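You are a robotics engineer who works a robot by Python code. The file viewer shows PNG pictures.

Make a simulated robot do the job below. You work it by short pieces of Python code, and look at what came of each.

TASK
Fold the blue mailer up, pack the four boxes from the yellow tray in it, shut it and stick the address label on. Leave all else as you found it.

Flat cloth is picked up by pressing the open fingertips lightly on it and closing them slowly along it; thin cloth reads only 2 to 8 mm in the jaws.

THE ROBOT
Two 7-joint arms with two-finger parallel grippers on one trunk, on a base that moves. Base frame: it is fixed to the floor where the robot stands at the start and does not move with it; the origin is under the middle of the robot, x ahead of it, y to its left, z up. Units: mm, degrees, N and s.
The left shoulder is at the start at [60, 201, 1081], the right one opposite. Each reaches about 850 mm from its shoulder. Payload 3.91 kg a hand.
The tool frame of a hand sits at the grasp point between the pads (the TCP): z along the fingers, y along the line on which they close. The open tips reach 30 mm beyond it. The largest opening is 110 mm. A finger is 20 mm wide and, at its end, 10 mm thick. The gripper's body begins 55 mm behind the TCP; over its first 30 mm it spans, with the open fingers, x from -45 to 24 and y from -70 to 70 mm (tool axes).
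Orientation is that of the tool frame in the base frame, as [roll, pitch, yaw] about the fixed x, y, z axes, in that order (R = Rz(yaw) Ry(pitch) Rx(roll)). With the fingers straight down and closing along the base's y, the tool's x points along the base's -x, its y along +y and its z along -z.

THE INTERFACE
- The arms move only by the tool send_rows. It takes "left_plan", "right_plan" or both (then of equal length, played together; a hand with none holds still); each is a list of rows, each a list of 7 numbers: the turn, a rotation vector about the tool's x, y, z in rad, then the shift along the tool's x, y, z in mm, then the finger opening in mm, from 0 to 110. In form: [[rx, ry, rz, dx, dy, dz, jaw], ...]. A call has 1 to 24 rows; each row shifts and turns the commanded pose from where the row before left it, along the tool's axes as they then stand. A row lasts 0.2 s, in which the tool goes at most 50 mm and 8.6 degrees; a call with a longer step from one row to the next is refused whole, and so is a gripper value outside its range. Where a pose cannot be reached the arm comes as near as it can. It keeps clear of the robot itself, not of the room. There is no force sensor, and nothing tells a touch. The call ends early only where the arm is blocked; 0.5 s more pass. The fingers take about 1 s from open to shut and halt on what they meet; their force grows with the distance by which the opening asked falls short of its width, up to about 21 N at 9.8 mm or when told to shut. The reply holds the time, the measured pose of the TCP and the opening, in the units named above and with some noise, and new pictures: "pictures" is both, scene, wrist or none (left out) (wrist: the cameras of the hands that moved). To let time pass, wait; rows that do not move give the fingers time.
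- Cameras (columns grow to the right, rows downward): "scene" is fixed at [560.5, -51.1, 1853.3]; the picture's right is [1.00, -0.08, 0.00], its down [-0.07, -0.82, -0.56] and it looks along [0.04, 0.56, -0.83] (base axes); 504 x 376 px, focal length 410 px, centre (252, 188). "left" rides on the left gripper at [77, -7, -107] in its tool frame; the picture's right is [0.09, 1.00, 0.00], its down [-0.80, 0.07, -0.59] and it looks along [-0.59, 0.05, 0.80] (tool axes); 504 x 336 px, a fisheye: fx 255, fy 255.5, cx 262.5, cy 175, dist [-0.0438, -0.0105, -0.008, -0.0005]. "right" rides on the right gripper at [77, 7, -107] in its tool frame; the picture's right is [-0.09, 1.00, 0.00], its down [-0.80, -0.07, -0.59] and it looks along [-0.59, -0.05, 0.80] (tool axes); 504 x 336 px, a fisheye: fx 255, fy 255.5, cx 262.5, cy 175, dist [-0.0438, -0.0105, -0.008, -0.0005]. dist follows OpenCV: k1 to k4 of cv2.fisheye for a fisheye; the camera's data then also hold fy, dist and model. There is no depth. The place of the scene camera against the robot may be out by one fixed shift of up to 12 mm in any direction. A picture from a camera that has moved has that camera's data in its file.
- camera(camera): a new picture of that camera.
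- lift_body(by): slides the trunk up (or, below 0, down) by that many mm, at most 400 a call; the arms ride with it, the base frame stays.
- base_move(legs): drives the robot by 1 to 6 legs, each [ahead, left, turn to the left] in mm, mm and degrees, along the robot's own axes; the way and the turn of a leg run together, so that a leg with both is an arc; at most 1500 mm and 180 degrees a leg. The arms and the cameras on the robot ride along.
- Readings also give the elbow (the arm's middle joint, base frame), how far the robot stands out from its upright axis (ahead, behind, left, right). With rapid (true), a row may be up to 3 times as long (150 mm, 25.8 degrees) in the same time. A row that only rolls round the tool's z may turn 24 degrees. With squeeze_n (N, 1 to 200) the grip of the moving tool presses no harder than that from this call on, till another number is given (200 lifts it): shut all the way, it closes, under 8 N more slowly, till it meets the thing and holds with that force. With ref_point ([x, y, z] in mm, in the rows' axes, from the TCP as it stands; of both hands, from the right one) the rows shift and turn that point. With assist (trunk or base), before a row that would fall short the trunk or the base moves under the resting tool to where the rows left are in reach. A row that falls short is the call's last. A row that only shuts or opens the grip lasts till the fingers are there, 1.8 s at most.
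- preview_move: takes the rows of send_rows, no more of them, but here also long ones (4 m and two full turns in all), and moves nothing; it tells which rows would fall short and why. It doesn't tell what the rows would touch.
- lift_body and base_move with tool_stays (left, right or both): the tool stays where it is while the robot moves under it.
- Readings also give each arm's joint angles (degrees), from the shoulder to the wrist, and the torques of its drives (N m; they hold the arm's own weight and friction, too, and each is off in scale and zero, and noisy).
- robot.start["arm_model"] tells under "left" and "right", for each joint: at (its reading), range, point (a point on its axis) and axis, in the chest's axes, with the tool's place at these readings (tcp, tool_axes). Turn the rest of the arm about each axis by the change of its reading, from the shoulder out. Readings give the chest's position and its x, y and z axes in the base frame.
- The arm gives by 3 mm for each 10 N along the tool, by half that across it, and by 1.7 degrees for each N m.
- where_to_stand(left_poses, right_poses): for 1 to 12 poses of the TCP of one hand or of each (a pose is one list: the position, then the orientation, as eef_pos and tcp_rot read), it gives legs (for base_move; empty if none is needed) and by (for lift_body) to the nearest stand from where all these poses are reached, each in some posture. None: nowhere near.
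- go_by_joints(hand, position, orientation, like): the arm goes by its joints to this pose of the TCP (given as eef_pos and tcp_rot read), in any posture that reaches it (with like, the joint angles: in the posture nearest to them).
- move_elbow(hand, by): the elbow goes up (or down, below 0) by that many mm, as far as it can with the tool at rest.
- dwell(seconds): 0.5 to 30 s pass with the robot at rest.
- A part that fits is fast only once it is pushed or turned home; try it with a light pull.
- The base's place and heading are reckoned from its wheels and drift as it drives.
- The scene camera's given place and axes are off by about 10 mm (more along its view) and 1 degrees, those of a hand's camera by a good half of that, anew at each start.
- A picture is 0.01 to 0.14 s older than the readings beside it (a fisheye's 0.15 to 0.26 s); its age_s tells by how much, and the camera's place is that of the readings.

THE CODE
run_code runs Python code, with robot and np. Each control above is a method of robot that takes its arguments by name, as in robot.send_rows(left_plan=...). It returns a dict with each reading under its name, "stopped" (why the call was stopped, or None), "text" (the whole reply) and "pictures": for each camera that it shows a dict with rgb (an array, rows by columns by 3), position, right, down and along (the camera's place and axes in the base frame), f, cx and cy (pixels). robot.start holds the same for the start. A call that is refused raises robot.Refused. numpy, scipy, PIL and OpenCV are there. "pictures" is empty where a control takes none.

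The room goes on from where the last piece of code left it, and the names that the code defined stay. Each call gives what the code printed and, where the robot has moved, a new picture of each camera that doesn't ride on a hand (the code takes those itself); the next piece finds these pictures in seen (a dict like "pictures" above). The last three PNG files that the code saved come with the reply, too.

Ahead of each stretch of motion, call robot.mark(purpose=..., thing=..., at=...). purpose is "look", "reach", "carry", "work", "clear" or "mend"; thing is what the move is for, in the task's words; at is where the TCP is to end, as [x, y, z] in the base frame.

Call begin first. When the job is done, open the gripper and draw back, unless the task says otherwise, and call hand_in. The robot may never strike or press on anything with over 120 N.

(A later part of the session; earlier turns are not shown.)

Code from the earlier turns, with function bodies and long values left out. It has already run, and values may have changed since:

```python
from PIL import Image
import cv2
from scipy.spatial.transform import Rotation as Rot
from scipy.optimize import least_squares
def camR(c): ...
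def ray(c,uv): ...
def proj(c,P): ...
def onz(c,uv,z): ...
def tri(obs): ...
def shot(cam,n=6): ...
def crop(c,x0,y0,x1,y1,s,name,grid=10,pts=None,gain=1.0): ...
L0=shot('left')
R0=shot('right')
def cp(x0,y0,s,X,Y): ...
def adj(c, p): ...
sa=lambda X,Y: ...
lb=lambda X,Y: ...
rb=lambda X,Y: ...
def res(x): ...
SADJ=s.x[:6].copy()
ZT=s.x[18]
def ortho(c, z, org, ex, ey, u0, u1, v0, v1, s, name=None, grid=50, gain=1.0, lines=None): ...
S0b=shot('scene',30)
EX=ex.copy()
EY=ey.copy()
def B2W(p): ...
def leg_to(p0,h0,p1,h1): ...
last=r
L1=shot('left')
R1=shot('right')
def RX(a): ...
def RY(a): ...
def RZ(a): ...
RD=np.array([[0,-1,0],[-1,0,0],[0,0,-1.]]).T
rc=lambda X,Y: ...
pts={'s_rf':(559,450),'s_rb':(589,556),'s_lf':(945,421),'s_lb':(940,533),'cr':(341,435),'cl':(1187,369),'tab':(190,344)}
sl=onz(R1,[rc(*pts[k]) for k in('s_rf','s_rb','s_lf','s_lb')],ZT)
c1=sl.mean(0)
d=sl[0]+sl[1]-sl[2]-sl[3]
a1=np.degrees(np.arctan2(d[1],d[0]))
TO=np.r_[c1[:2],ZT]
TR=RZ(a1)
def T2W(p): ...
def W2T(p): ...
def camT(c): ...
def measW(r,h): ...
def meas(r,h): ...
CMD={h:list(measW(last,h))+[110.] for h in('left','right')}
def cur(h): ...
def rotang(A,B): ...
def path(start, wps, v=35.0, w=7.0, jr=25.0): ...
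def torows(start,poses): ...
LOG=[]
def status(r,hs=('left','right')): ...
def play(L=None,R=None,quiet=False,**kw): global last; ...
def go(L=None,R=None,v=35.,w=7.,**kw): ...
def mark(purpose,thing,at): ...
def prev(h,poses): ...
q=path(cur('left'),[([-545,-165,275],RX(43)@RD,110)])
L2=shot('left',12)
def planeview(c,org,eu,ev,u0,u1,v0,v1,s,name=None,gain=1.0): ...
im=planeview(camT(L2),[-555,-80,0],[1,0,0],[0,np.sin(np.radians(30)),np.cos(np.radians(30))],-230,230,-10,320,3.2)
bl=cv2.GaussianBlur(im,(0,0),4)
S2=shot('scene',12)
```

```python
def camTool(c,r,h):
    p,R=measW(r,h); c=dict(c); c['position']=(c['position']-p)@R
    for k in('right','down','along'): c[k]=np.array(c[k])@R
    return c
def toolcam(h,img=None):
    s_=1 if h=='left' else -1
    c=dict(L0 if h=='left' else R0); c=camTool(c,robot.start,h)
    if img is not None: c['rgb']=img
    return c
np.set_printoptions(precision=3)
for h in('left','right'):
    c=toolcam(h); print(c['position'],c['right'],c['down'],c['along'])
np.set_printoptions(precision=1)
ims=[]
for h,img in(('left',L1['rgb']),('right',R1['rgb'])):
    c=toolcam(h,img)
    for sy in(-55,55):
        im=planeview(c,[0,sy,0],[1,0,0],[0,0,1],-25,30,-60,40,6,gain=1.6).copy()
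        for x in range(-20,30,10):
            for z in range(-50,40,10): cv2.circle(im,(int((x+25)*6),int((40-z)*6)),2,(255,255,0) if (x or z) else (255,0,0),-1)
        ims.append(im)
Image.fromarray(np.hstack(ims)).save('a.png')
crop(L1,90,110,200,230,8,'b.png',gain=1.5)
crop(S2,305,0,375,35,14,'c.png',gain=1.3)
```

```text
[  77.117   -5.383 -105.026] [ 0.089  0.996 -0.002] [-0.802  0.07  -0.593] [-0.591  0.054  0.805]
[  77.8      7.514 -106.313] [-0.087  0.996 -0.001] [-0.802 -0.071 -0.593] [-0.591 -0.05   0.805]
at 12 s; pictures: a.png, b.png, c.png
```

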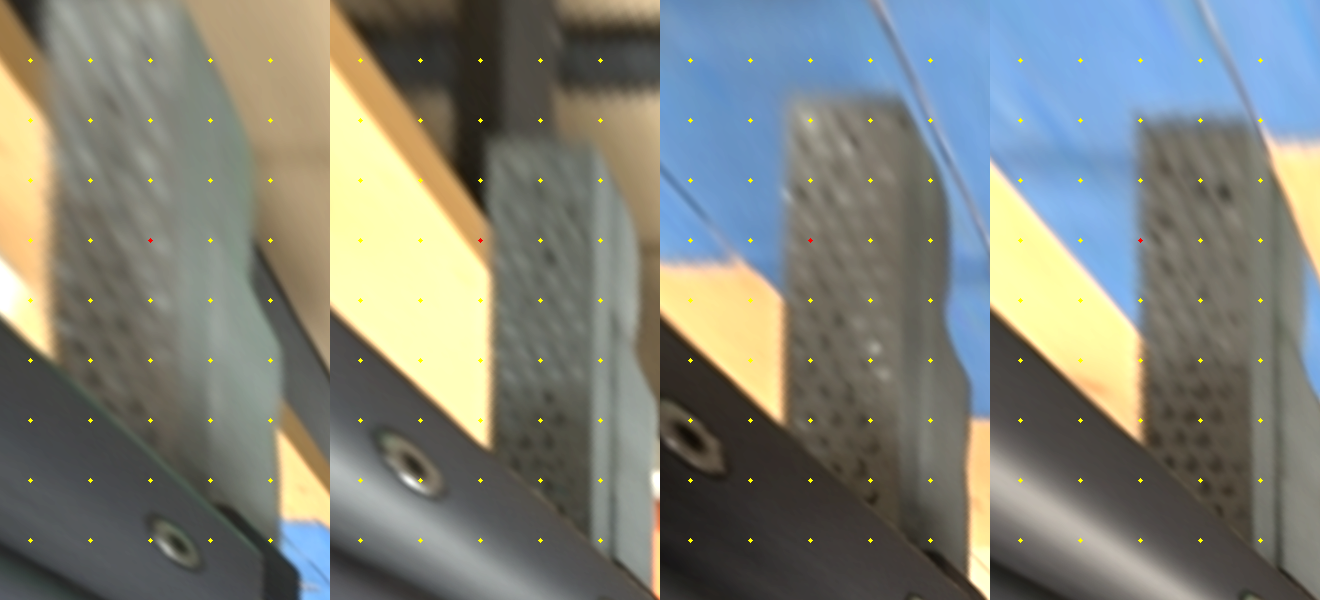

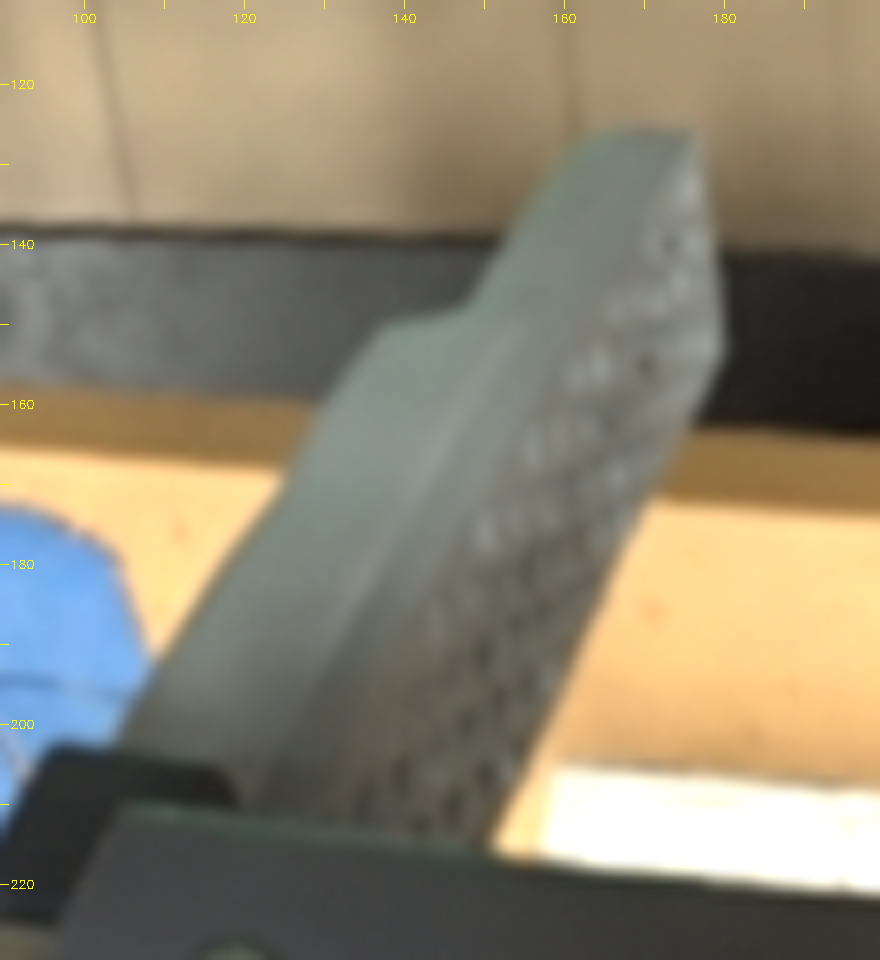

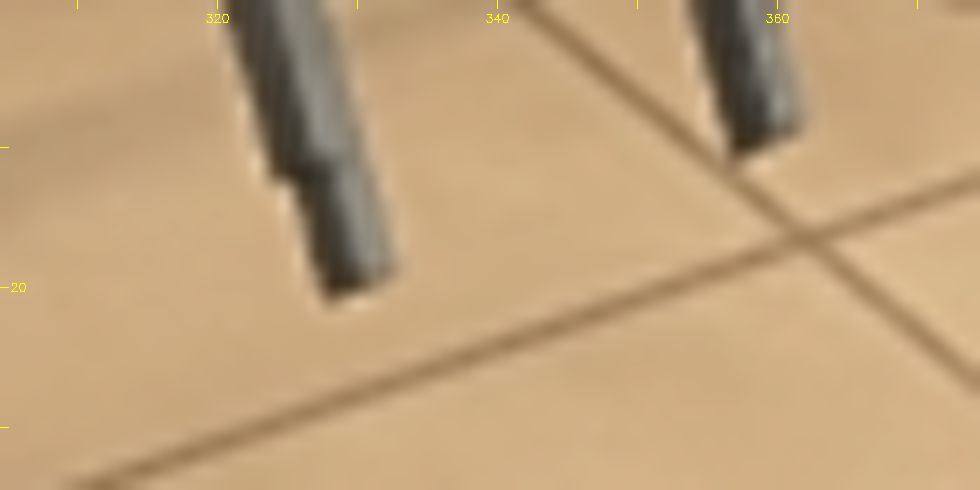

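```python
ST=camT(adj(S2,SADJ))
for nm,a,b in(('bottom',(107,89.5),(220,51)),('top',(101,73),(220,38))):
    for z in (40,60,80,100,120,140):
        print(nm,z,onz(ST,[a,b,(168,77) if nm=='bottom' else (166,60)],z)[:,:2].round().tolist())
AM=robot.start['arm_model']
def fk(h,q,full=False):
    m=AM[h]; T=np.eye(4); pts=[]
    for i in range(7):
        a=np.array(m['axis'][i]); a/=np.linalg.norm(a); p=np.array(m['point'][i])
        R=Rot.from_rotvec(a*np.radians(q[i]-m['at'][i])).as_matrix(); M=np.eye(4); M[:3,:3]=R; M[:3,3]=p-R@p
        T=T@M; pts.append(T[:3,:3]@p+T[:3,3])
    P=T[:3,:3]@np.array(m['tcp'])+T[:3,3]; R=T[:3,:3]@np.array(m['tool_axes']).T
    return (P,R,np.array(pts)) if full else (P,R)
def chestT(r=None):
    r=r or last
    return W2T(r['chest position']),TR.T@np.array(r['chest axes']).T
def ik(h,p,R,q0,chest=None):
    cp_,cR=chest or chestT(); pl=cR.T@(np.array(p,float)-cp_); Rl=cR.T@R
    rg=np.array(AM[h]['range'],float); q0=np.clip(q0,rg[:,0]+2.1,rg[:,1]-2.1)
    def f(q):
        P,Q=fk(h,q); return np.r_[P-pl,np.degrees(Rot.from_matrix(Q@Rl.T).as_rotvec())*3,(q-q0)*0.02]
    s=least_squares(f,q0,bounds=(rg[:,0]+2,rg[:,1]-2)); return s.x,np.linalg.norm(s.fun[:6])
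P,R=fk('left',last['left_joint angles']); cp_,cR=chestT(); print(cp_+cR@P,meas(last,'left')[0])
ch=(cp_+np.array([0,150,0]),cR)
qr=np.array(last['right_joint angles']); ql=np.array(last['left_joint angles'])
for p,R in[((50,-110,30),RZ(90)@RD),((50,-82,90),RZ(90)@RD),((140,250,30),RD),((240,0,30),RD),((100,0,60),RD)]:
    q,e=ik('right',p,R,qr,ch); print('R',p,q,round(e,1))
for p,R in[((-85,10,30),RZ(-90)@RD),((-60,30,30),RY(-25)@RZ(-90)@RD),((-240,0,30),RD)]:
    q,e=ik('left',p,R,ql,ch); print('L',p,q,round(e,1))
```

```text
bottom 40 [[234.0, -448.0], [-216.0, -443.0], [19.0, -403.0]]
bottom 60 [[236.0, -424.0], [-205.0, -419.0], [25.0, -380.0]]
bottom 80 [[239.0, -400.0], [-194.0, -395.0], [32.0, -357.0]]
bottom 100 [[241.0, -376.0], [-182.0, -371.0], [39.0, -334.0]]
bottom 120 [[244.0, -352.0], [-171.0, -347.0], [45.0, -311.0]]
bottom 140 [[246.0, -328.0], [-160.0, -323.0], [52.0, -287.0]]
top 40 [[224.0, -543.0], [-254.0, -515.0], [-13.0, -495.0]]
top 60 [[227.0, -517.0], [-242.0, -490.0], [-6.0, -470.0]]
top 80 [[229.0, -491.0], [-230.0, -464.0], [2.0, -445.0]]
top 100 [[232.0, -466.0], [-218.0, -439.0], [9.0, -420.0]]
top 120 [[235.0, -440.0], [-206.0, -414.0], [16.0, -395.0]]
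top 140 [[237.0, -414.0], [-194.0, -388.0], [23.0, -370.0]]
[-544.8 -166.9  278.6] [-546.2 -166.1  276.4]
R (50, -110, 30) [-18.4  51.   10.  125.7 -65.3  28.7   0.1] 0.0
R (50, -82, 90) [-13.1  42.1  18.1 121.5 -50.4  40.  -16.3] 0.0
R (140, 250, 30) [ -3.3  77.7   2.2  38.1 -24.1  67.4  14.2] 0.0
R (240, 0, 30) [  3.4  42.3  -5.7 112.1 -36.4  27.8  25.6] 0.0
R (100, 0, 60) [-17.2  46.2  -3.5 109.7 -31.7  33.5  43. ] 0.0
L (-85, 10, 30) [-35.9  56.7 -28.6 106.2   9.8  27.5 -81.5] 0.0
L (-60, 30, 30) [  -7.6   52.4   -4.6  104.1   20.9   24.8 -104.7] 0.0
L (-240, 0, 30) [-26.8  53.9 -46.7 111.3  35.8  28.3 -37.2] 0.0
at 12 s; pictures: none, as the robot has not moved
```

```python
def shot(cam,n=6):
    ims=[];pos=[];tp=[];tR=[];jw=[]
    for i in range(n):
        r=robot.camera(camera=cam); q=r['pictures'][cam]; ims.append(q['rgb'].astype(np.float32)); pos.append([q['position'],q['right'],q['down'],q['along']])
        if cam!='scene' and cam+'_eef_pos' in r:
            a,b=measW(r,cam); tp.append(a); tR.append(b); jw.append(r[cam+'_gripper_width'])
    q=dict(q); q['rgb']=np.mean(ims,0).round().astype(np.uint8); m=np.mean(pos,0)
    q['position']=m[0]; U,_,Vt=np.linalg.svd(m[1:]); R=U@Vt; q['right'],q['down'],q['along']=R; q['name']=cam
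    if tp: q['tp']=np.mean(tp,0); q['tR']=Rot.from_matrix(tR).mean().as_matrix(); q['jaw']=np.mean(jw); q['sd']=np.std(tp,0)
    return q
r=robot.camera(camera='left'); print(r.keys()); 
t=shot('left',20); print(t.get('sd'),t['position'])
qL=path(cur('left'),[([-330,-190,250],RZ(-45)@RX(15)@RD,95),([-105,-130,190],RZ(-90)@RD,80)],v=40,w=8)
qR=path(cur('right'),[([70,-255,200],RZ(90)@RD,76,len(qL))])
prev('left',qL); prev('right',qR); print(len(qL))
```

```text
dict_keys(['stopped', 'text', 'taken', 'pictures'])
None [ 917.9 1298.2 1100.7]
left preview: every row is in reach
right preview: every row is in reach
14
at 12 s; pictures: scene
```

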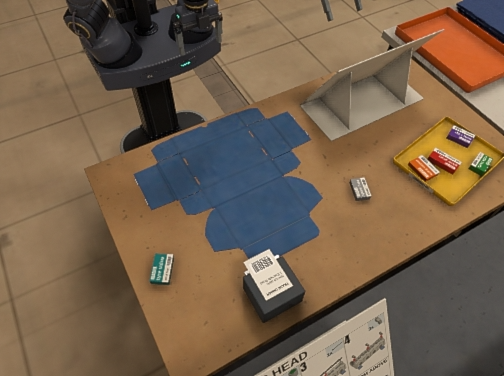

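```python
ps=np.array([robot.camera(camera='left')['pictures']['left']['position'] for i in range(12)]); print(ps.std(0).round(2), ps[:4])
mark('reach','blue mailer',[70,-105,200])
play(qL,qR)
r=robot.base_move(legs=[[150,0,0]]); last=r; print(r['text'])
for h in('left','right'): CMD[h]=list(measW(r,h))+[CMD[h][2]]
status(r)
L3=shot('left',16); R3=shot('right',16); S3=shot('scene',6)
crop(L3,0,0,504,240,3,'a.png',grid=20)
crop(R3,0,0,504,240,3,'b.png',grid=20)
```

```text
[0. 0. 0.] [[ 917.9 1298.2 1100.7]
 [ 917.9 1298.2 1100.7]
 [ 917.9 1298.2 1100.7]
 [ 917.9 1298.2 1100.7]]
>> ["left joints allow a turn about the tool's z of: [130.0, -290.0]", "right joints allow a turn about the tool's z of: [260.0, -180.0]"]
left pos [-106.4 -131.7  193. ] err [-1.4 -1.7  3. ] roterr [-0.   0.1  0. ] jaw 80.0 q [-13.4  30.5   7.  102.5 -27.   57.2 -54.2] tq [-4.59, -11.48, 2.24, -4.75, -0.02, 0.03, 0.03]
right pos [  68.6 -256.5  200.4] err [-1.4 -1.5  0.4] roterr [ 0.1 -0.3  0. ] jaw 76.3 q [-17.   20.7  19.9 122.4 -28.9  54.3 -32.8] tq [-3.83, -6.89, 1.56, -4.67, 0.04, 0.12, -0.02]
time: 18.5
left_eef_pos: [665.3, 824.1, 993.0]
left_tcp_rot: [180.0, -0.1, 25.5]
left_gripper_width: 80.0
left_joint angles: [-13.4, 30.6, 6.9, 102.5, -27.0, 57.2, -54.1]
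left_joint torques: [-4.6, -12.11, 2.2, -4.35, -0.01, 0.03, 0.06]
left_elbow: [711.6, 1084.1, 1371.3]
right_eef_pos: [453.6, 861.2, 1003.4]
right_tcp_rot: [179.9, -0.2, -154.6]
right_gripper_width: 76.3
right_joint angles: [-17.0, 20.8, 19.9, 122.3, -28.9, 54.3, -32.8]
right_joint torques: [-4.22, -6.96, 1.47, -4.71, 0.04, 0.12, 0.06]
right_elbow: [200.6, 896.6, 1388.4]
trunk travel left (down, up): [-525.0, 65.0]
robot x, y, heading: [375.3, 1173.4, -63.8]
stands out: [497.0, 287.0, 333.0, 350.0]
chest position: [376.1, 1171.3, 1080.5]
chest axes: [[0.4377, -0.8991, -0.002], [0.8991, 0.4377, -0.0001], [0.0009, -0.0018, 1.0]]
left pos [-107.    20.3  192.3] err [0. 0. 0.] roterr [0. 0. 0.] jaw 80.0 q [-13.4  30.6   6.9 102.5 -27.   57.2 -54.1] tq [-4.6, -12.11, 2.2, -4.35, -0.01, 0.03, 0.06]
right pos [  68.2 -104.2  202.7] err [0. 0. 0.] roterr [0. 0. 0.] jaw 76.3 q [-17.   20.8  19.9 122.3 -28.9  54.3 -32.8] tq [-4.22, -6.96, 1.47, -4.71, 0.04, 0.12, 0.06]
at 19 s; pictures: scene, a.png, b.png
```

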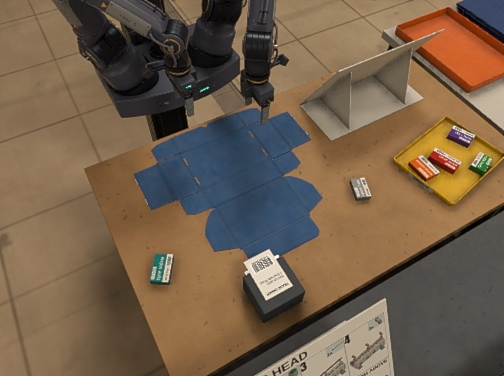

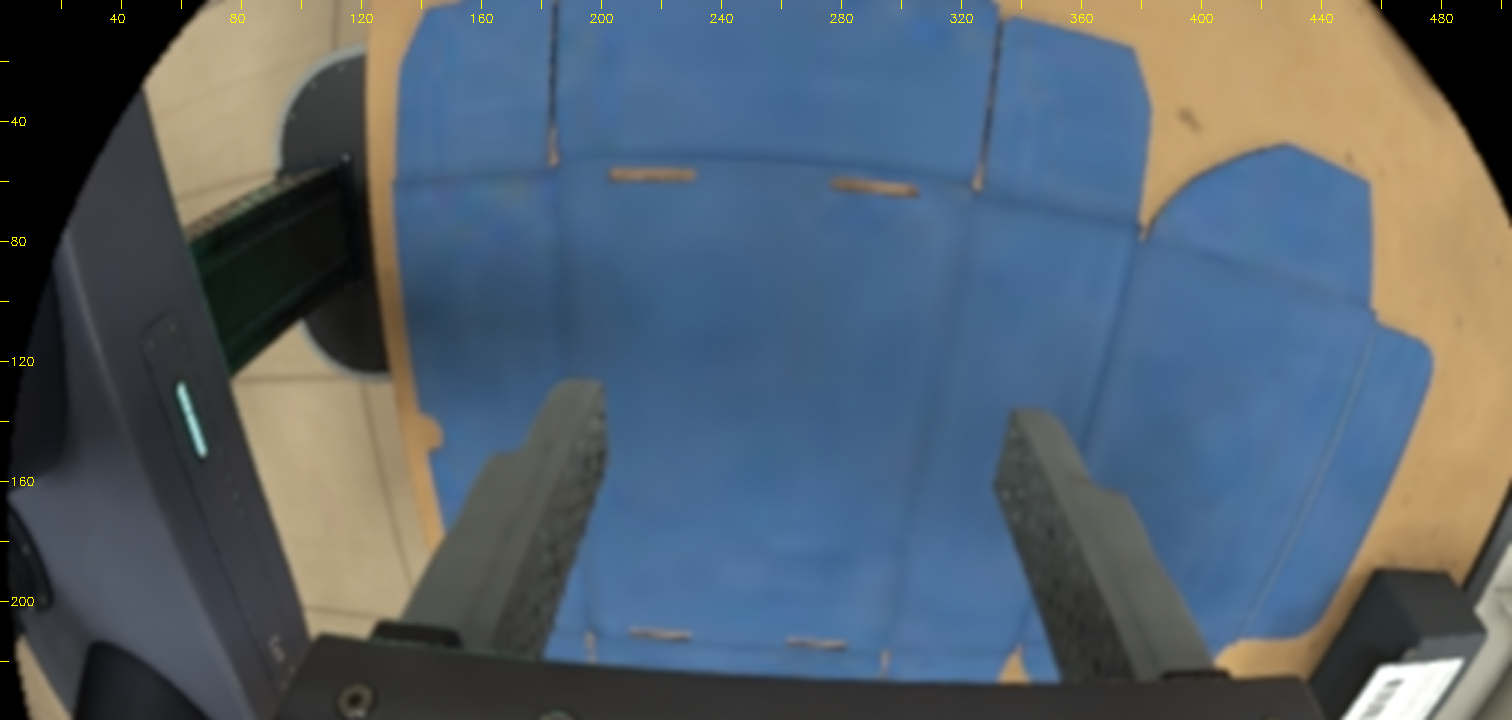

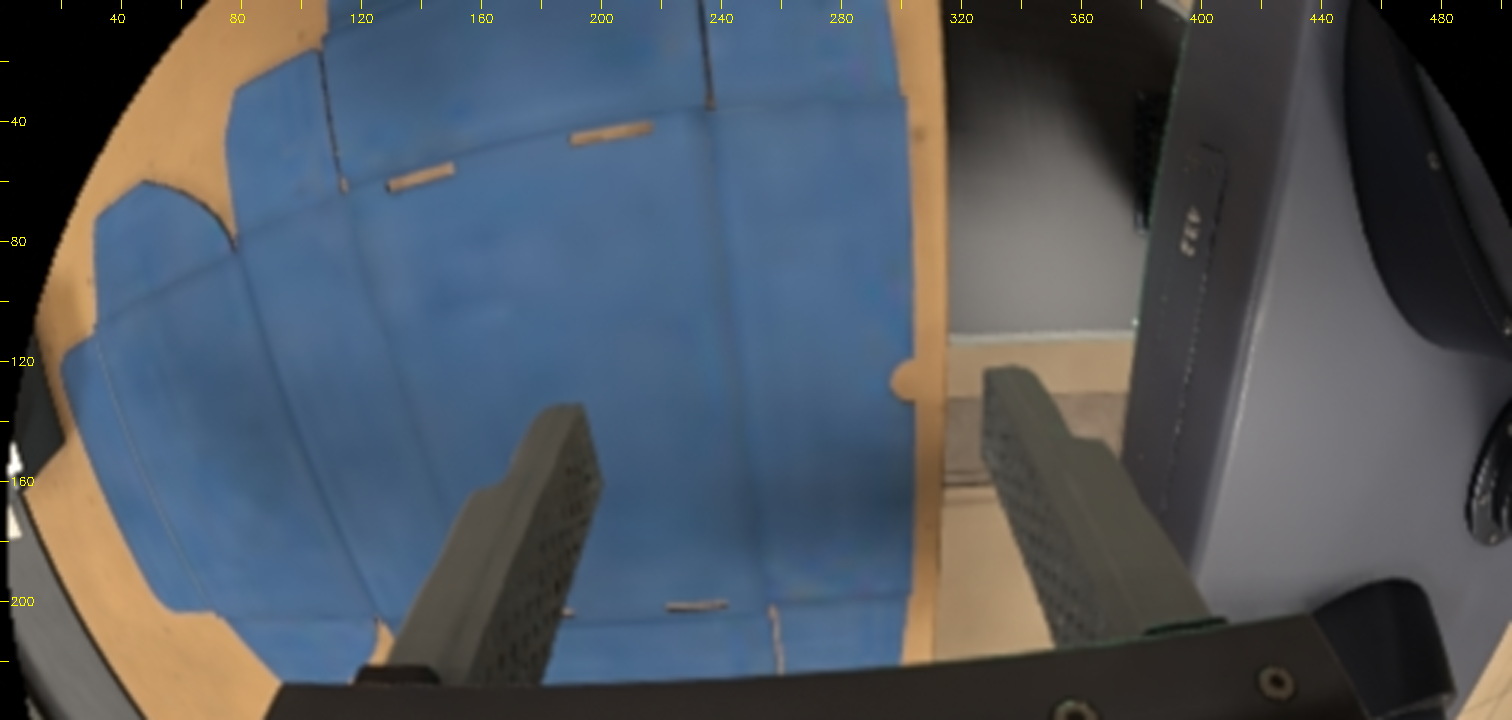

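```python
np.set_printoptions(precision=2)
r_drive={'left_eef_pos':[898.5,1392.0,1093.6],'left_tcp_rot':[-179.9,-0.1,115.8],'right_eef_pos':[509.7,991.4,1108.5],'right_tcp_rot':[180.0,-0.1,115.9]}
for h,c,r_ in(('left',L0,robot.start),('left',L1,r_drive),('left',L2,LOG[0]),('left',L3,last),('right',R0,robot.start),('right',R1,r_drive),('right',R3,last)):
    t=camTool(c,r_,h); print(h,t['position'],np.round(camR(t).ravel()*100,2))
print(robot.camera(camera='left')['text'])
for h in('left','right'):
    P,R=fk(h,last[h+'_joint angles']); cp_,cR=chestT(); print(cp_+cR@P,meas(last,h)[0])
np.set_printoptions(precision=1)
crop(L3,165,110,365,185,7,'a.png',gain=1.3)
crop(R3,165,110,365,185,7,'b.png',gain=1.3)
```

```text
left [  77.12   -5.38 -105.03] [  8.88  99.6   -0.17 -80.19   7.05 -59.32 -59.08   5.41  80.5 ]
left [  80.64   -7.84 -108.15] [  8.78  99.61  -0.   -80.01   7.05 -59.56 -59.33   5.23  80.33]
left [  80.76   -7.12 -108.2 ] [  8.78  99.61   0.22 -80.06   7.19 -59.48 -59.27   5.05  80.38]
left [  77.41   -8.37 -105.77] [  8.82  99.61   0.19 -80.02   7.2  -59.53 -59.31   5.1   80.35]
right [  77.8     7.51 -106.31] [ -8.67  99.62  -0.14 -80.19  -7.06 -59.33 -59.11  -5.03  80.5 ]
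right [  77.83    8.13 -106.76] [ -8.99  99.6    0.08 -80.03  -7.17 -59.53 -59.28  -5.42  80.35]
right [  77.28    7.7  -105.62] [ -8.45  99.64   0.16 -80.04  -6.69 -59.57 -59.35  -5.17  80.32]
taken
[-106.44   19.19  192.64] [-106.99   20.34  192.33]
[  68.89 -104.27  201.21] [  68.17 -104.21  202.73]
at 19 s; pictures: a.png, b.png
```

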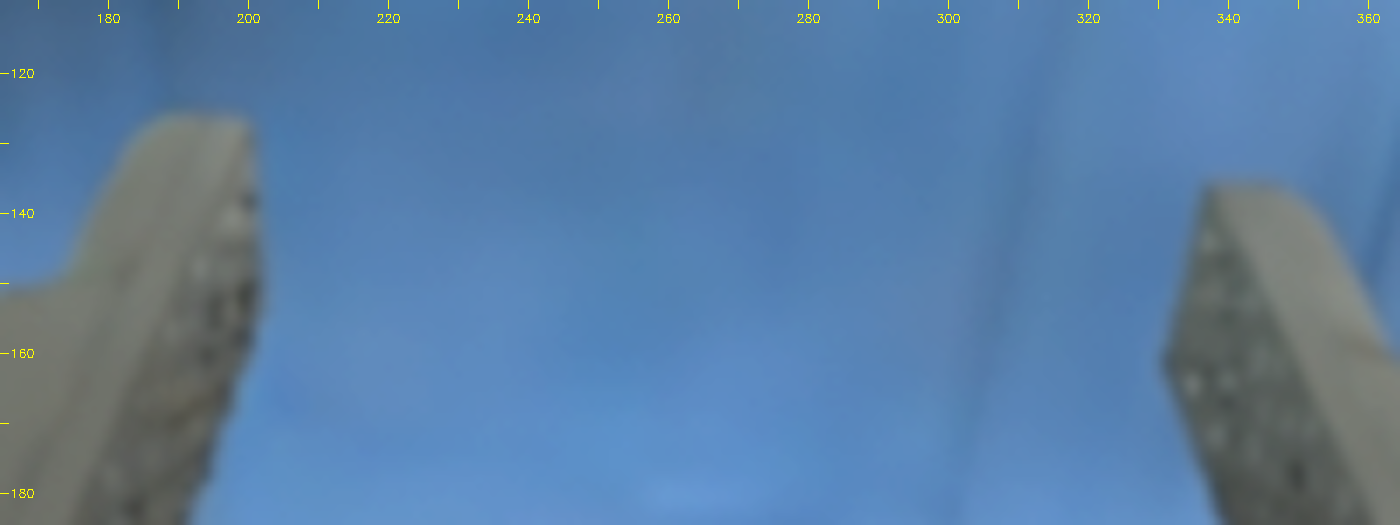

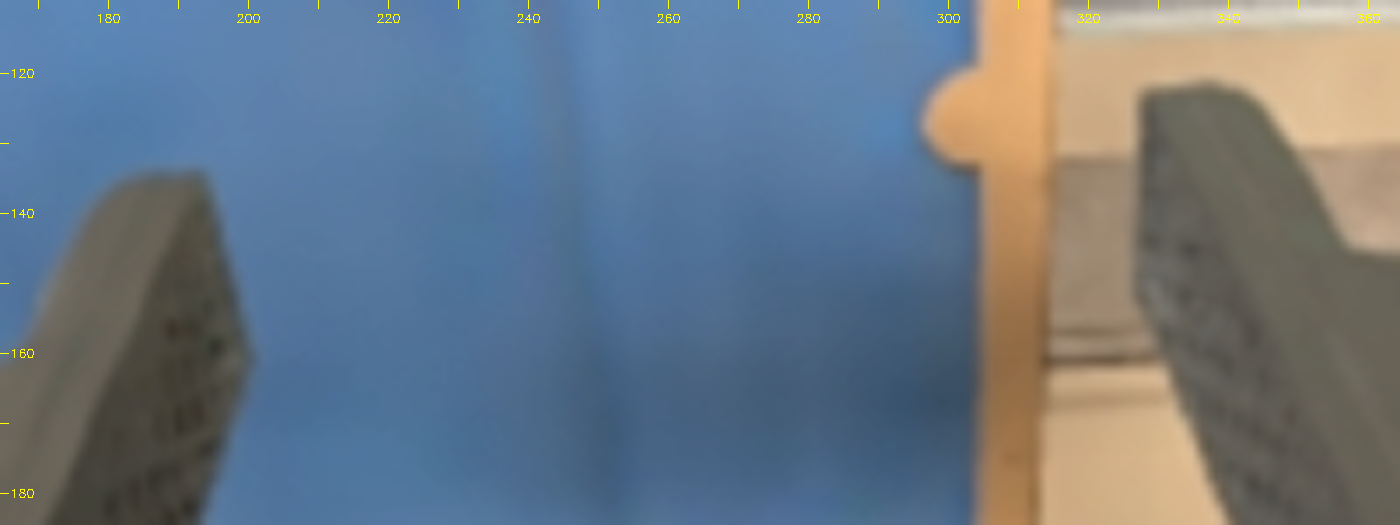

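```python
from scipy.ndimage import map_coordinates
def nomX(h):
    s_=1 if h=='left' else -1
    M=np.array([[0.088*s_,0.9961,0],[-0.801,0.0708*s_,-0.5945],[-0.5922,0.0523*s_,0.8041]]); U,_,Vt=np.linalg.svd(M)
    return np.array([77.,-7.*s_,-107.]),U@Vt
def toolfromcam(c,h):
    p,M=nomX(h); R=camR(c).T@M; U,_,Vt=np.linalg.svd(R); R=U@Vt
    return c['position']-R@p,R
for c in(L1,L2): print(W2T(toolfromcam(c,'left')[0]))
print(W2T(toolfromcam(L3,'left')[0]),W2T(toolfromcam(R3,'right')[0]),W2T(toolfromcam(R1,'right')[0]))
def calcam(c,h,x,pose=None):
    P,R=pose or toolfromcam(c,h); p,M=nomX(h); c=dict(c)
    M=M@Rot.from_rotvec(np.radians(x[3:6])).as_matrix().T
    c['position']=P+R@(p+x[:3]); c['right'],c['down'],c['along']=M@R.T
    return c
PN=['f','e','s','sy','d','t','tx','slx','sly']; P0=np.array([159,203,288,76.5,186,390,113,122,44.])
def edges(P):
    f,e,s_,sy,d,t,tx,slx,sly=P; E=[]
    def seg(a,b,n):
        for u in np.linspace(0,1,max(2,int(np.hypot(a[0]-b[0],a[1]-b[1])/10))): E.append([a[0]+(b[0]-a[0])*u,a[1]+(b[1]-a[1])*u,n[0],n[1]])
    for g in(1,-1):
        seg((18*g,-f),(118*g,-f),(0,-1))
        for k in(1,-1):
            seg((e*g,92*k),(e*g,134*k),(g,0)); seg((222*g,sy*k),(282*g,sy*k),(0,k))
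        seg((s_*g,-22),(s_*g,22),(g,0)); seg((d*g,240),(d*g,283),(g,0)); seg((tx*g,328),(tx*g,352),(g,0))
    seg((-90,t),(15,t),(0,1))
    return np.array(E)
def blueness(c):
    im=c['rgb'].astype(np.float32); return im[...,2]-im[...,0]
def findedge(c,Pa,Pb,W=5):
    # Pa on the edge, Pb a little outside: returns image point and image normal
    a,b=proj(c,np.array([Pa,Pb])); n=(b-a)/np.linalg.norm(b-a); ts=np.arange(-W,W+.01,.25); uv=a+ts[:,None]*n
    H,Wd=c['rgb'].shape[:2]
    if uv.min()<1 or uv[:,0].max()>Wd-2 or uv[:,1].max()>H-2: return None
    v=map_coordinates(c['_b'],[uv[:,1],uv[:,0]],order=1)
    hi=v[:8].mean(); lo=v[-6:].mean()
    if hi<35 or lo>-35: return None
    m=(hi+lo)/2; i=np.argmax(v<m)
    if i==0: return None
    return a+n*(ts[i-1]+.25*(v[i-1]-m)/(v[i-1]-v[i]))
views=[('L0',L0,'left',0),('R0',R0,'right',0),('L1',L1,'left',1),('R1',R1,'right',1),('L2',L2,'left',1),('L3',L3,'left',2),('R3',R3,'right',2),('S',S0b,'scene',2)]
for v in views: v[1]['_b']=blueness(v[1])
fa=lambda X,Y:cp(165,110,7,X,Y)
fing=[('left',80,[(fa(250,118),(10,-1)),(fa(266,310),(-10,-1)),(fa(1206,185),(10,1)),(fa(1164,358),(-10,1))]),
      ('right',76,[(fa(205,171),(10,-1)),(fa(254,360),(-10,-1)),(fa(1139,93),(10,1)),(fa(1136,290),(-10,1))]),
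      ('left',110,[(cp(90,110,8,697,130),(10,-1)),(cp(90,110,8,728,345),(-10,-1))])]
def unpack(x): return {'left':x[0:6],'right':x[6:12],'scene':x[12:18]},x[18],x[19:28].reshape(3,3),x[28:37]
def getcam(v,X):
    return camT(adj(v[1],X['scene']) if v[2]=='scene' else calcam(v[1],v[2],X[v[2]]))
def onblank(p,m,z): 
    p=np.atleast_2d(p); q=p[:,:2]@RZ(m[2])[:2,:2].T+m[:2]; return np.c_[q,np.full(len(q),z)]
def fingres(X):
    r=[]
    for h,jaw,ob in fing:
        c=calcam(L0,h,X[h],(np.zeros(3),np.eye(3)))
        for uv,(fx,sy) in ob: r+=list((proj(c,[fx,sy*jaw/2,30])-uv)/0.7)
    return r
x=np.r_[np.zeros(12),SADJ,3,np.zeros(9),P0]
s1=least_squares(lambda y:np.r_[fingres({'left':y[:6],'right':y[6:]}),y/np.array([4,4,4,.45,.45,.45]*2)],np.zeros(12)); print(s1.x,s1.fun); x[:12]=s1.x
for it in range(5):
    X,z,M,P=unpack(x); E=edges(P); ob=[]
    for v in views:
        c=getcam(v,X); m=M[v[3]]; oo=[]
        for j,e in enumerate(E):
            uv=findedge(c,onblank(e[:2],m,z)[0],onblank(e[:2]+e[2:],m,z)[0],W=(9 if it<2 else 5) if v[2]!='scene' else 3.5)
            if uv is not None: oo.append((j,uv))
        sl=[]
        for gx in(1,-1):
            for gy in(1,-1):
                u0=proj(c,onblank([P[7]*gx,P[8]*gy],m,z)[0]); hw=int(np.linalg.norm(proj(c,onblank([P[7]*gx,P[8]*gy+27],m,z)[0])-u0))+1
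                a,b=int(round(u0[0])),int(round(u0[1]))
                if a-hw<0 or b-hw<0 or a+hw>503 or b+hw>(225 if v[2]!='scene' else 375): continue
                w=c['_b'][b-hw:b+hw+1,a-hw:a+hw+1]; med=np.median(w); k=np.clip(med-w-25,0,None)
                if med>40 and k.max()>20 and (k[0].max()+k[-1].max()+k[:,0].max()+k[:,-1].max())<5:
                    yy,xx=np.mgrid[b-hw:b+hw+1,a-hw:a+hw+1]; sl.append((gx,gy,np.array([(k*xx).sum(),(k*yy).sum()])/k.sum()))
        ob.append((oo,sl))
    def res(x,verbose=False):
        X,z,M,P=unpack(x); E=edges(P); r=fingres(X)
        for v,(oo,sl) in zip(views,ob):
            c=getcam(v,X); m=M[v[3]]; rr=[]
            if oo:
                J=[j for j,_ in oo]; Q=onz(c,[uv for _,uv in oo],z); q=(Q[:,:2]-m[:2])@RZ(m[2])[:2,:2]
                sc=np.linalg.norm(proj(c,onblank(E[J,:2]+E[J,2:],m,z))-proj(c,onblank(E[J,:2],m,z)),axis=1)
                rr+=list(((q-E[J,:2])*E[J,2:]).sum(1)*sc/1.0)
            for gx,gy,uv in sl: rr+=list((proj(c,onblank([P[7]*gx,P[8]*gy],m,z)[0])-uv)/0.4)
            if verbose: print(v[0],len(oo),len(sl),np.round(np.std(rr),2) if rr else None)
            r+=rr
        r+=list(x[:12]/np.array([4,4,4,.45,.45,.45]*2))+list(x[12:18]/np.array([15,15,15,.8,.8,.8]))+list((P-P0)/5)+list((M[0]-M[1])/[15,15,1.5])+list((M[1]-M[2])/[4,4,.5])
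        return np.array(r)
    s2=least_squares(res,x,loss='soft_l1'); x=s2.x
res(x,True); X,z,M,P=unpack(x); np.set_printoptions(precision=2); print(X,z,M,dict(zip(PN,P.round(1))),np.round(fingres(X),1)); print(np.sqrt(np.diag(np.linalg.inv(s2.jac.T@s2.jac)))); np.set_printoptions(precision=1)
```

```text
[-560.9 -395.5  294.2]
[-545.8 -169.6  274.8]
[-107.3   18.8  191.2] [  68.3 -105.   201.5] [ -39.4 -198.4  307.7]
[-2.2 -2.4  6.  -0.1 -0.4  0.8 -5.8 -0.1  9.3 -0.1 -0.2  0.2] [ 1.3 -1.3  0.4  1.  -0.1 -1.7 -1.4  2.5  0.4 -1.3  0.8  1.1 -0.  -1.3 -1.2  1.6  0.4 -1.3 -0.8  1.1 -0.6 -0.6  1.5 -0.2 -0.8  1.8 -1.5 -0.   2.3 -0.2 -0.5
  0.3]
L0 23 1 0.27
R0 32 0 0.22
L1 48 0 0.3
R1 50 3 0.34
L2 41 0 0.25
L3 35 2 0.27
R3 40 3 0.16
S 84 4 0.15
{'left': array([-2.79, -1.53,  5.01,  0.06,  0.01,  1.14]), 'right': array([-6.35, -1.29,  8.38, -0.6 ,  0.2 ,  0.26]), 'scene': array([10.77,  1.11, -9.78,  0.02, -0.9 ,  0.01])} -2.3130235720722094 [[-7.14  3.77 -1.06]
 [-3.22  0.83 -0.74]
 [-6.71  2.4  -0.39]] {'f': np.float64(158.4), 'e': np.float64(202.1), 's': np.float64(286.8), 'sy': np.float64(77.0), 'd': np.float64(184.8), 't': np.float64(388.6), 'tx': np.float64(112.5), 'slx': np.float64(121.7), 'sly': np.float64(42.9)} [ 1.5 -1.   0.7  1.3 -0.6 -2.1 -1.6  2.1  1.  -0.4  1.4  2.1 -0.2 -1.3 -1.2  1.5  0.7 -0.9 -0.4  1.5]
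[0.57 0.34 0.6  0.07 0.1  0.08 0.61 0.41 0.74 0.05 0.11 0.11 7.4  4.96 5.92 0.28 0.29 0.2  0.8  1.38 1.15 0.2  0.53 0.65 0.13 0.45 0.39 0.11 0.43 0.46 0.84
 0.43 0.61 1.27 0.74 0.32 0.27]
at 19 s; pictures: none, as the robot has not moved
```

```python
XC=X; DIM=dict(zip(PN,P))
cw=T2W([M[2][0],M[2][1],z-2.0]); TR=TR@RZ(M[2][2]); TO=cw; print(TO)
def look(cam,n=6):
    c=shot(cam,n)
    if cam=='scene': c=camT(adj(c,XC['scene']))
    else:
        P_,R_=toolfromcam(c,cam); c=camT(calcam(c,cam,XC[cam])); c['tp']=W2T(P_); c['tR']=TR.T@R_
    return c
def tp(pt,R,jaw,side=0,n=None):   # pose whose pad tip edge (side +1/-1, or 0: middle) is at pt
    p=np.array(pt,float)-R@np.array([0,side*jaw/2,30.]); return (p,R,jaw) if n is None else (p,R,jaw,n)
def tipof(p,R,jaw,side=0): return p+R@np.array([0,side*jaw/2,30.])
def fkT(r,h):
    P_,R_=fk(h,r[h+'_joint angles']); a,b=chestT(r); return a+b@P_,b@R_
def status(r,hs=('left','right')):
    for h in hs:
        p,R=meas(r,h); pc,Rc,j=cur(h); c=robot.camera(camera=h)['pictures'][h]; P_,R_=toolfromcam(c,h); P_=W2T(P_); R_=TR.T@R_
        print(h,'cmd',pc,'| cam-cmd',P_-pc,'read-cmd',p-pc,'fk-cmd',fkT(r,h)[0]-pc,'rot',np.degrees(Rot.from_matrix(R_@Rc.T).as_rotvec()),'jaw',r[h+'_gripper_width'],'\n    q',np.array(r[h+'_joint angles']),'tq',r[h+'_joint torques'])
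status(last)
RL=RZ(-90)@RD; RF=RX(3)@RZ(90)@RD
qL=path(cur('left'),[tp([-85,22,14],RL,80)]); qR=path(cur('right'),[tp([60,-164,14],RF,76,+1)])
prev('left',qL); prev('right',qR)
mark('reach','blue mailer',qR[-1][0])
play(qL,qR)
Lc=look('left'); Rc=look('right')
ortho(Rc,2,(0,0),(1,0,0),(0,1,0),-60,140,-200,-40,5,'a.png',10,1.3);
ortho(Lc,2,(0,0),(1,0,0),(0,1,0),-180,20,-100,110,4,'b.png',10,1.3);
```

```text
[567.  797.2 796.4]
left cmd [-100.4   17.3  196.6] | cam-cmd [-0.3 -1.5 -1.2] read-cmd [0. 0. 0.] fk-cmd [ 0.6 -1.1  0.3] rot [-0.1 -0.1  0. ] jaw 80.0 
    q [-13.4  30.6   6.9 102.5 -27.   57.2 -54.1] tq [-4.6, -12.11, 2.2, -4.35, -0.01, 0.03, 0.06]
right cmd [  75.6 -106.1  207. ] | cam-cmd [ 0.1 -0.8 -1.3] read-cmd [0. 0. 0.] fk-cmd [ 0.7 -0.1 -1.5] rot [0.1 0.1 0.2] jaw 76.3 
    q [-17.   20.8  19.9 122.3 -28.9  54.3 -32.8] tq [-4.22, -6.96, 1.47, -4.71, 0.04, 0.12, 0.06]
left preview: every row is in reach
right preview: every row is in reach
>> ["left joints allow a turn about the tool's z of: [150.0, -280.0]", "right joints allow a turn about the tool's z of: [290.0, -190.0]"]
left cmd [-85.  22.  44.] | cam-cmd [-1.2 -1.8  0.8] read-cmd [-1.7 -1.8 -0.7] fk-cmd [ 0.2 -1.8  0.6] rot [ 0.1 -0.  -0.2] jaw 80.0 
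    q [-12.9  50.8   0.3 104.3 -35.9  35.  -46.4] tq [-5.13, -13.47, 1.77, -3.03, -0.03, 0.04, -0.05]
right cmd [  60.  -127.6   45.9] | cam-cmd [ 0.8 -0.9 -2.3] read-cmd [ 1.2  0.1 -1. ] fk-cmd [ 1.4 -0.6 -1.3] rot [ 0.1 -0.1  0.2] jaw 76.3 
    q [-33.8  47.8  -3.6 131.1 -61.8  18.5   2.9] tq [-4.64, -9.14, 0.68, -1.38, 0.01, 0.1, -0.04]
at 20 s; pictures: scene, a.png, b.png
```

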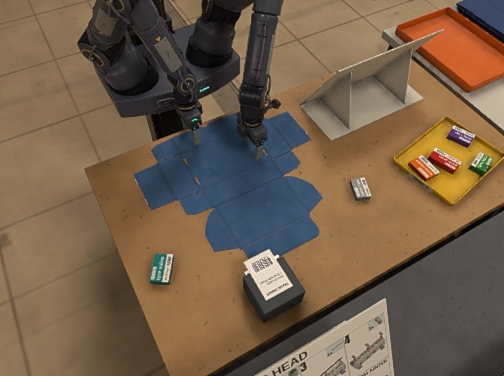

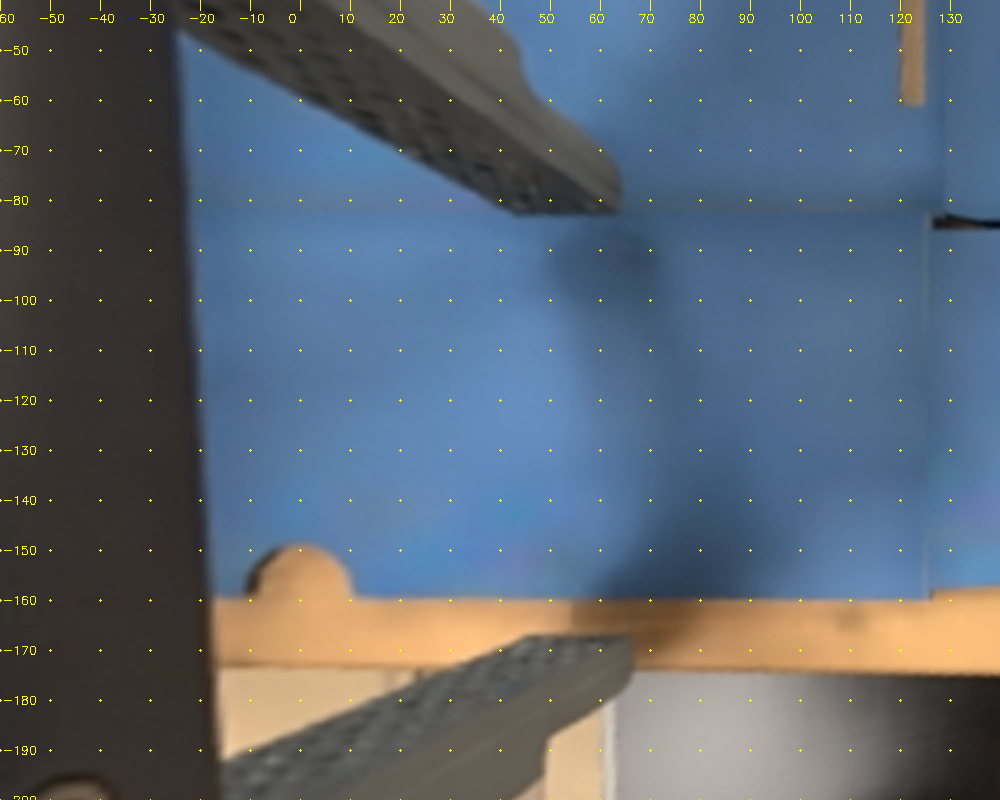

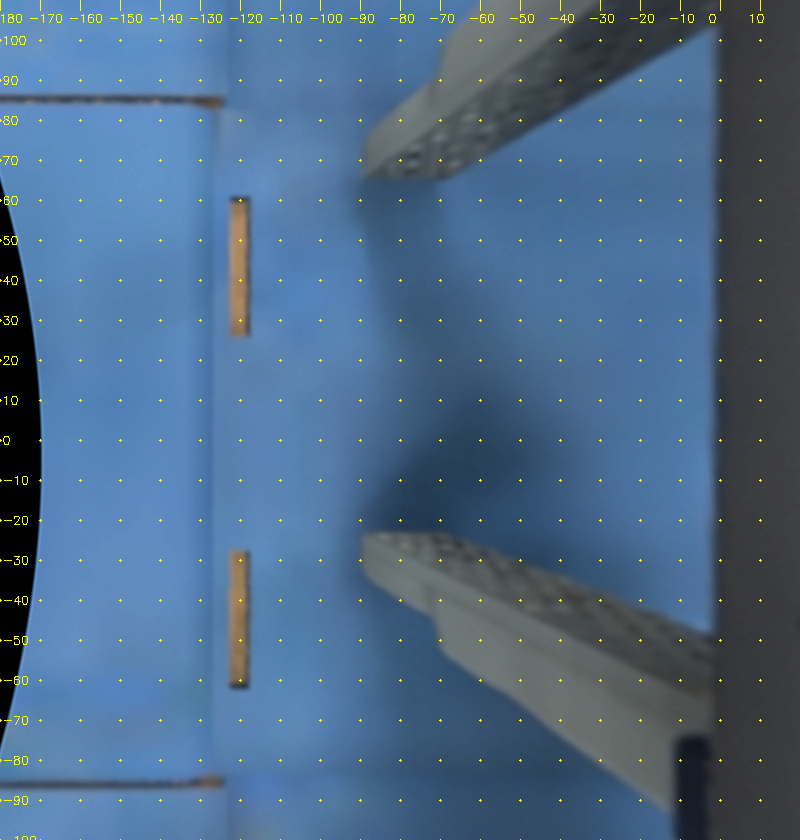

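```python
mark('work','blue mailer',tp([60,-163,0],RF,76,+1)[0])
go(L=[tp([-85,22,-4],RL,80,0,3)],R=[tp([60,-162.5,0],RF,76,+1,3)])
Lc=look('left'); Rc=look('right')
crop(Lc,150,60,380,200,5,'a.png',gain=1.3)
crop(Rc,270,80,390,180,10,'b.png',gain=1.3)
```

```text
>> ["left joints allow a turn about the tool's z of: [150.0, -270.0]", "right joints allow a turn about the tool's z of: [300.0, -190.0]"]
left cmd [-85.  22.  26.] | cam-cmd [-0.9 -2.2  9.8] read-cmd [-0.3 -0.1 11.1] fk-cmd [ 1.2 -3.2 11.2] rot [ 0.1 -0.  -0.2] jaw 79.9 
    q [-12.9  52.4  -0.1 103.6 -36.4  34.1 -46.1] tq [-3.45, -5.04, 0.68, -0.52, 0.03, -1.18, 0.09]
right cmd [  60.  -126.1   31.9] | cam-cmd [-0.7 -0.9  3.5] read-cmd [ 0.3 -0.1  3.9] fk-cmd [ 1.1 -2.3  4.2] rot [-0.7 -0.1  0.4] jaw 75.4 
    q [-33.   50.   -4.1 129.9 -62.5  17.6   2.6] tq [-4.86, -4.75, 0.87, 0.74, 0.11, -0.73, 0.14]
at 21 s; pictures: scene, a.png, b.png
```

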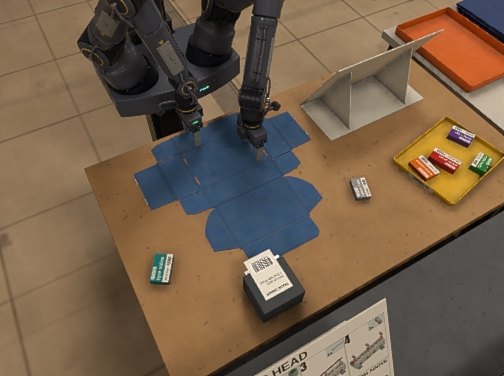

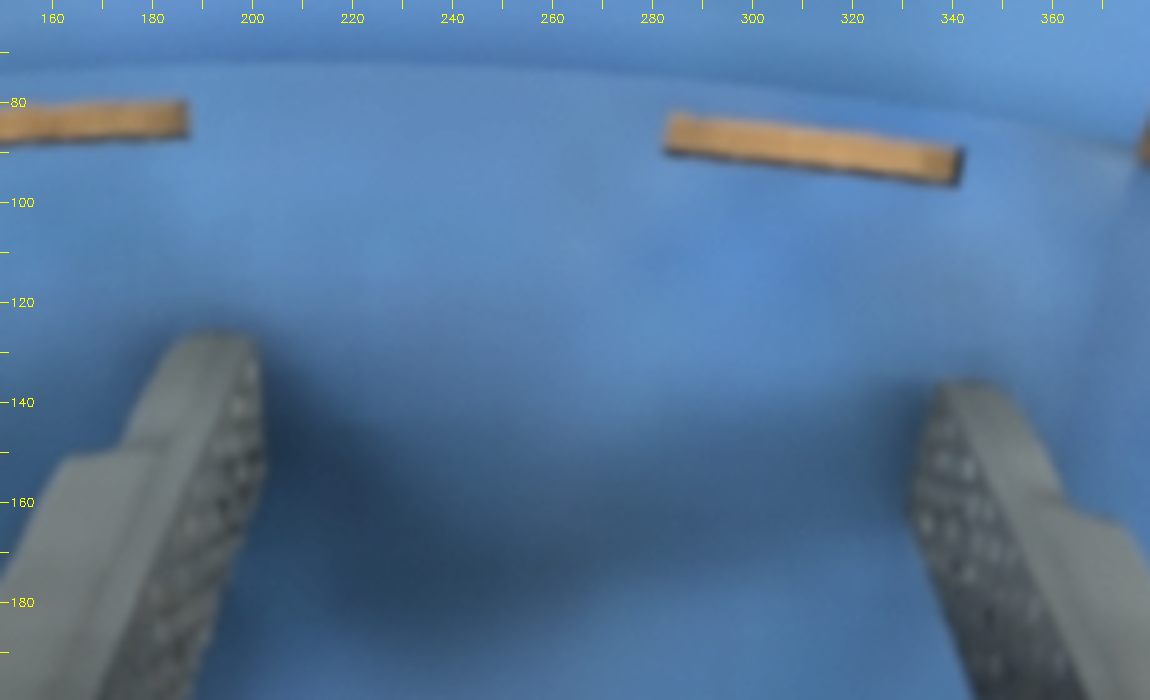

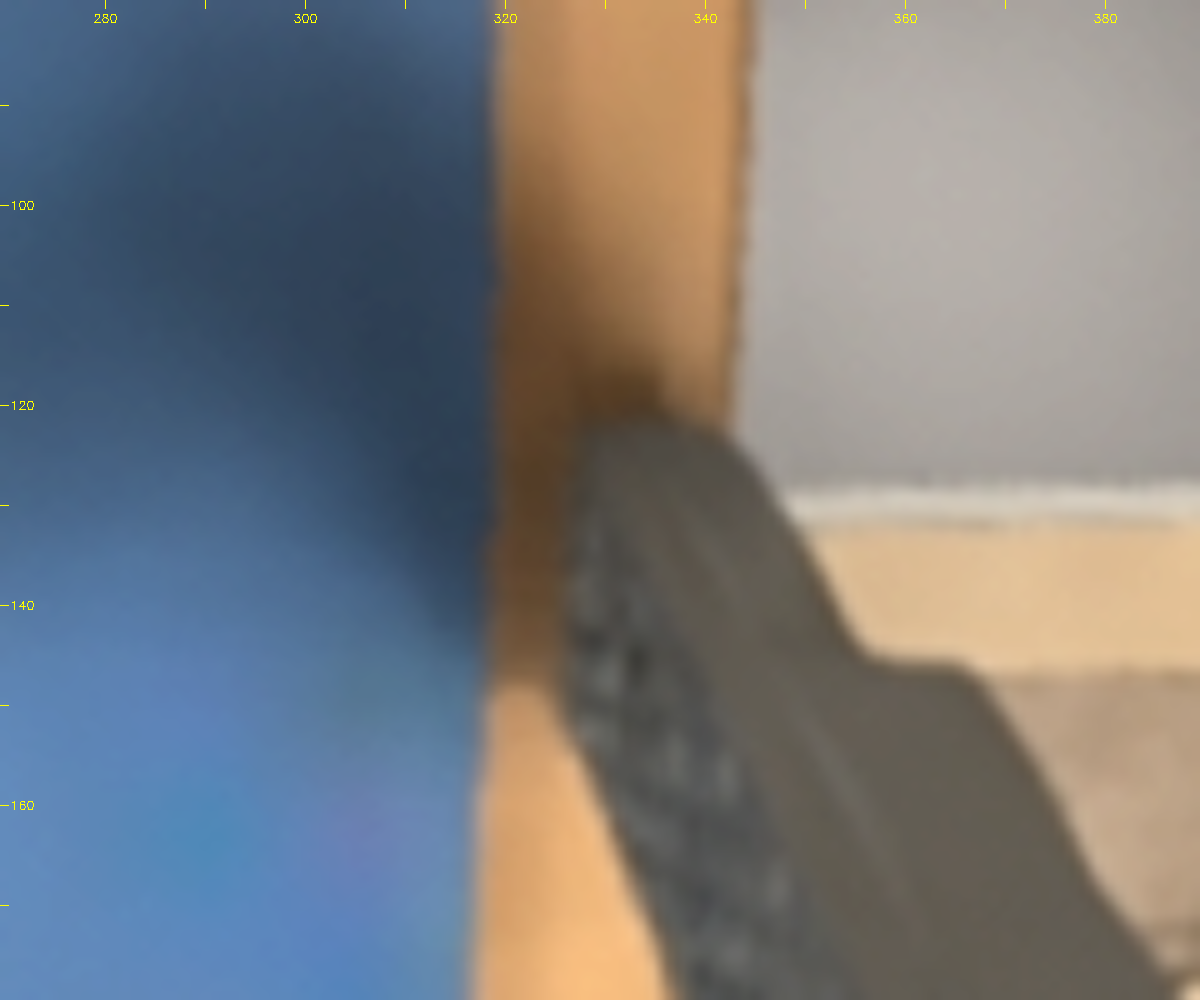

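```python
TO=TO+np.array([0,0,4.6])
CMD['right'][0]=CMD['right'][0]+TR@np.array([0.6,-0.6,-1.4]); CMD['left'][0]=CMD['left'][0]+TR@np.array([-0.2,-1.6,0.5])
print(cur('right')[0],tipof(*cur('right'),1),tipof(*cur('left')))
pr,Rr,_=cur('right'); pl,Rl,_=cur('left')
dz=0.0-tipof(*cur('right'),1)[2]+0.1
go(L=[(pl+[0,0,3.5],None,None,1)],R=[(pr+[0,0,dz],None,None,1)])
go(R=[(None,None,50,1)],squeeze_n=2.5)
Rc=look('right'); crop(Rc,270,80,390,180,10,'b.png',gain=1.3)
```

```text
[  60.6 -126.7   25.9] [  60.6 -163.1   -6. ] [-85.2  20.4  -8.1]
>> ["left joints allow a turn about the tool's z of: [150.0, -270.0]", "right joints allow a turn about the tool's z of: [300.0, -190.0]"]
left cmd [-85.2  20.4  25.4] | cam-cmd [-0.7 -0.6  5.7] read-cmd [-0.1  1.5  7.2] fk-cmd [1.4 1.3 7.4] rot [ 0.1  0.  -0.2] jaw 79.9 
    q [-12.9  52.1  -0.1 103.8 -36.3  34.2 -46.1] tq [-3.98, -6.85, 1.07, -1.55, 0.0, -0.97, 0.05]
right cmd [  60.6 -126.7   32. ] | cam-cmd [-0.9  0.6 -1.3] read-cmd [-0.7  0.4 -0.4] fk-cmd [1.1 1.1 0.5] rot [ 0.1 -0.2  0.3] jaw 76.6 
    q [-34.2  49.6  -4.9 130.4 -63.   17.1   3.7] tq [-5.37, -8.89, 0.47, -0.84, -0.07, -0.02, 0.04]
>> ["right joints allow a turn about the tool's z of: [300.0, -190.0]"]
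right cmd [  60.6 -126.7   32. ] | cam-cmd [ 0.5 -0.7 -0.3] read-cmd [-0.6 -1.1 -0.9] fk-cmd [ 2.4 -0.1  0.4] rot [-0.  -0.1  0.4] jaw 54.3 
    q [-34.1  49.6  -5.  130.6 -63.   16.9   3.7] tq [-4.79, -9.76, 0.09, -3.05, -0.2, 0.11, 0.07]
at 27 s; pictures: scene, b.png
```

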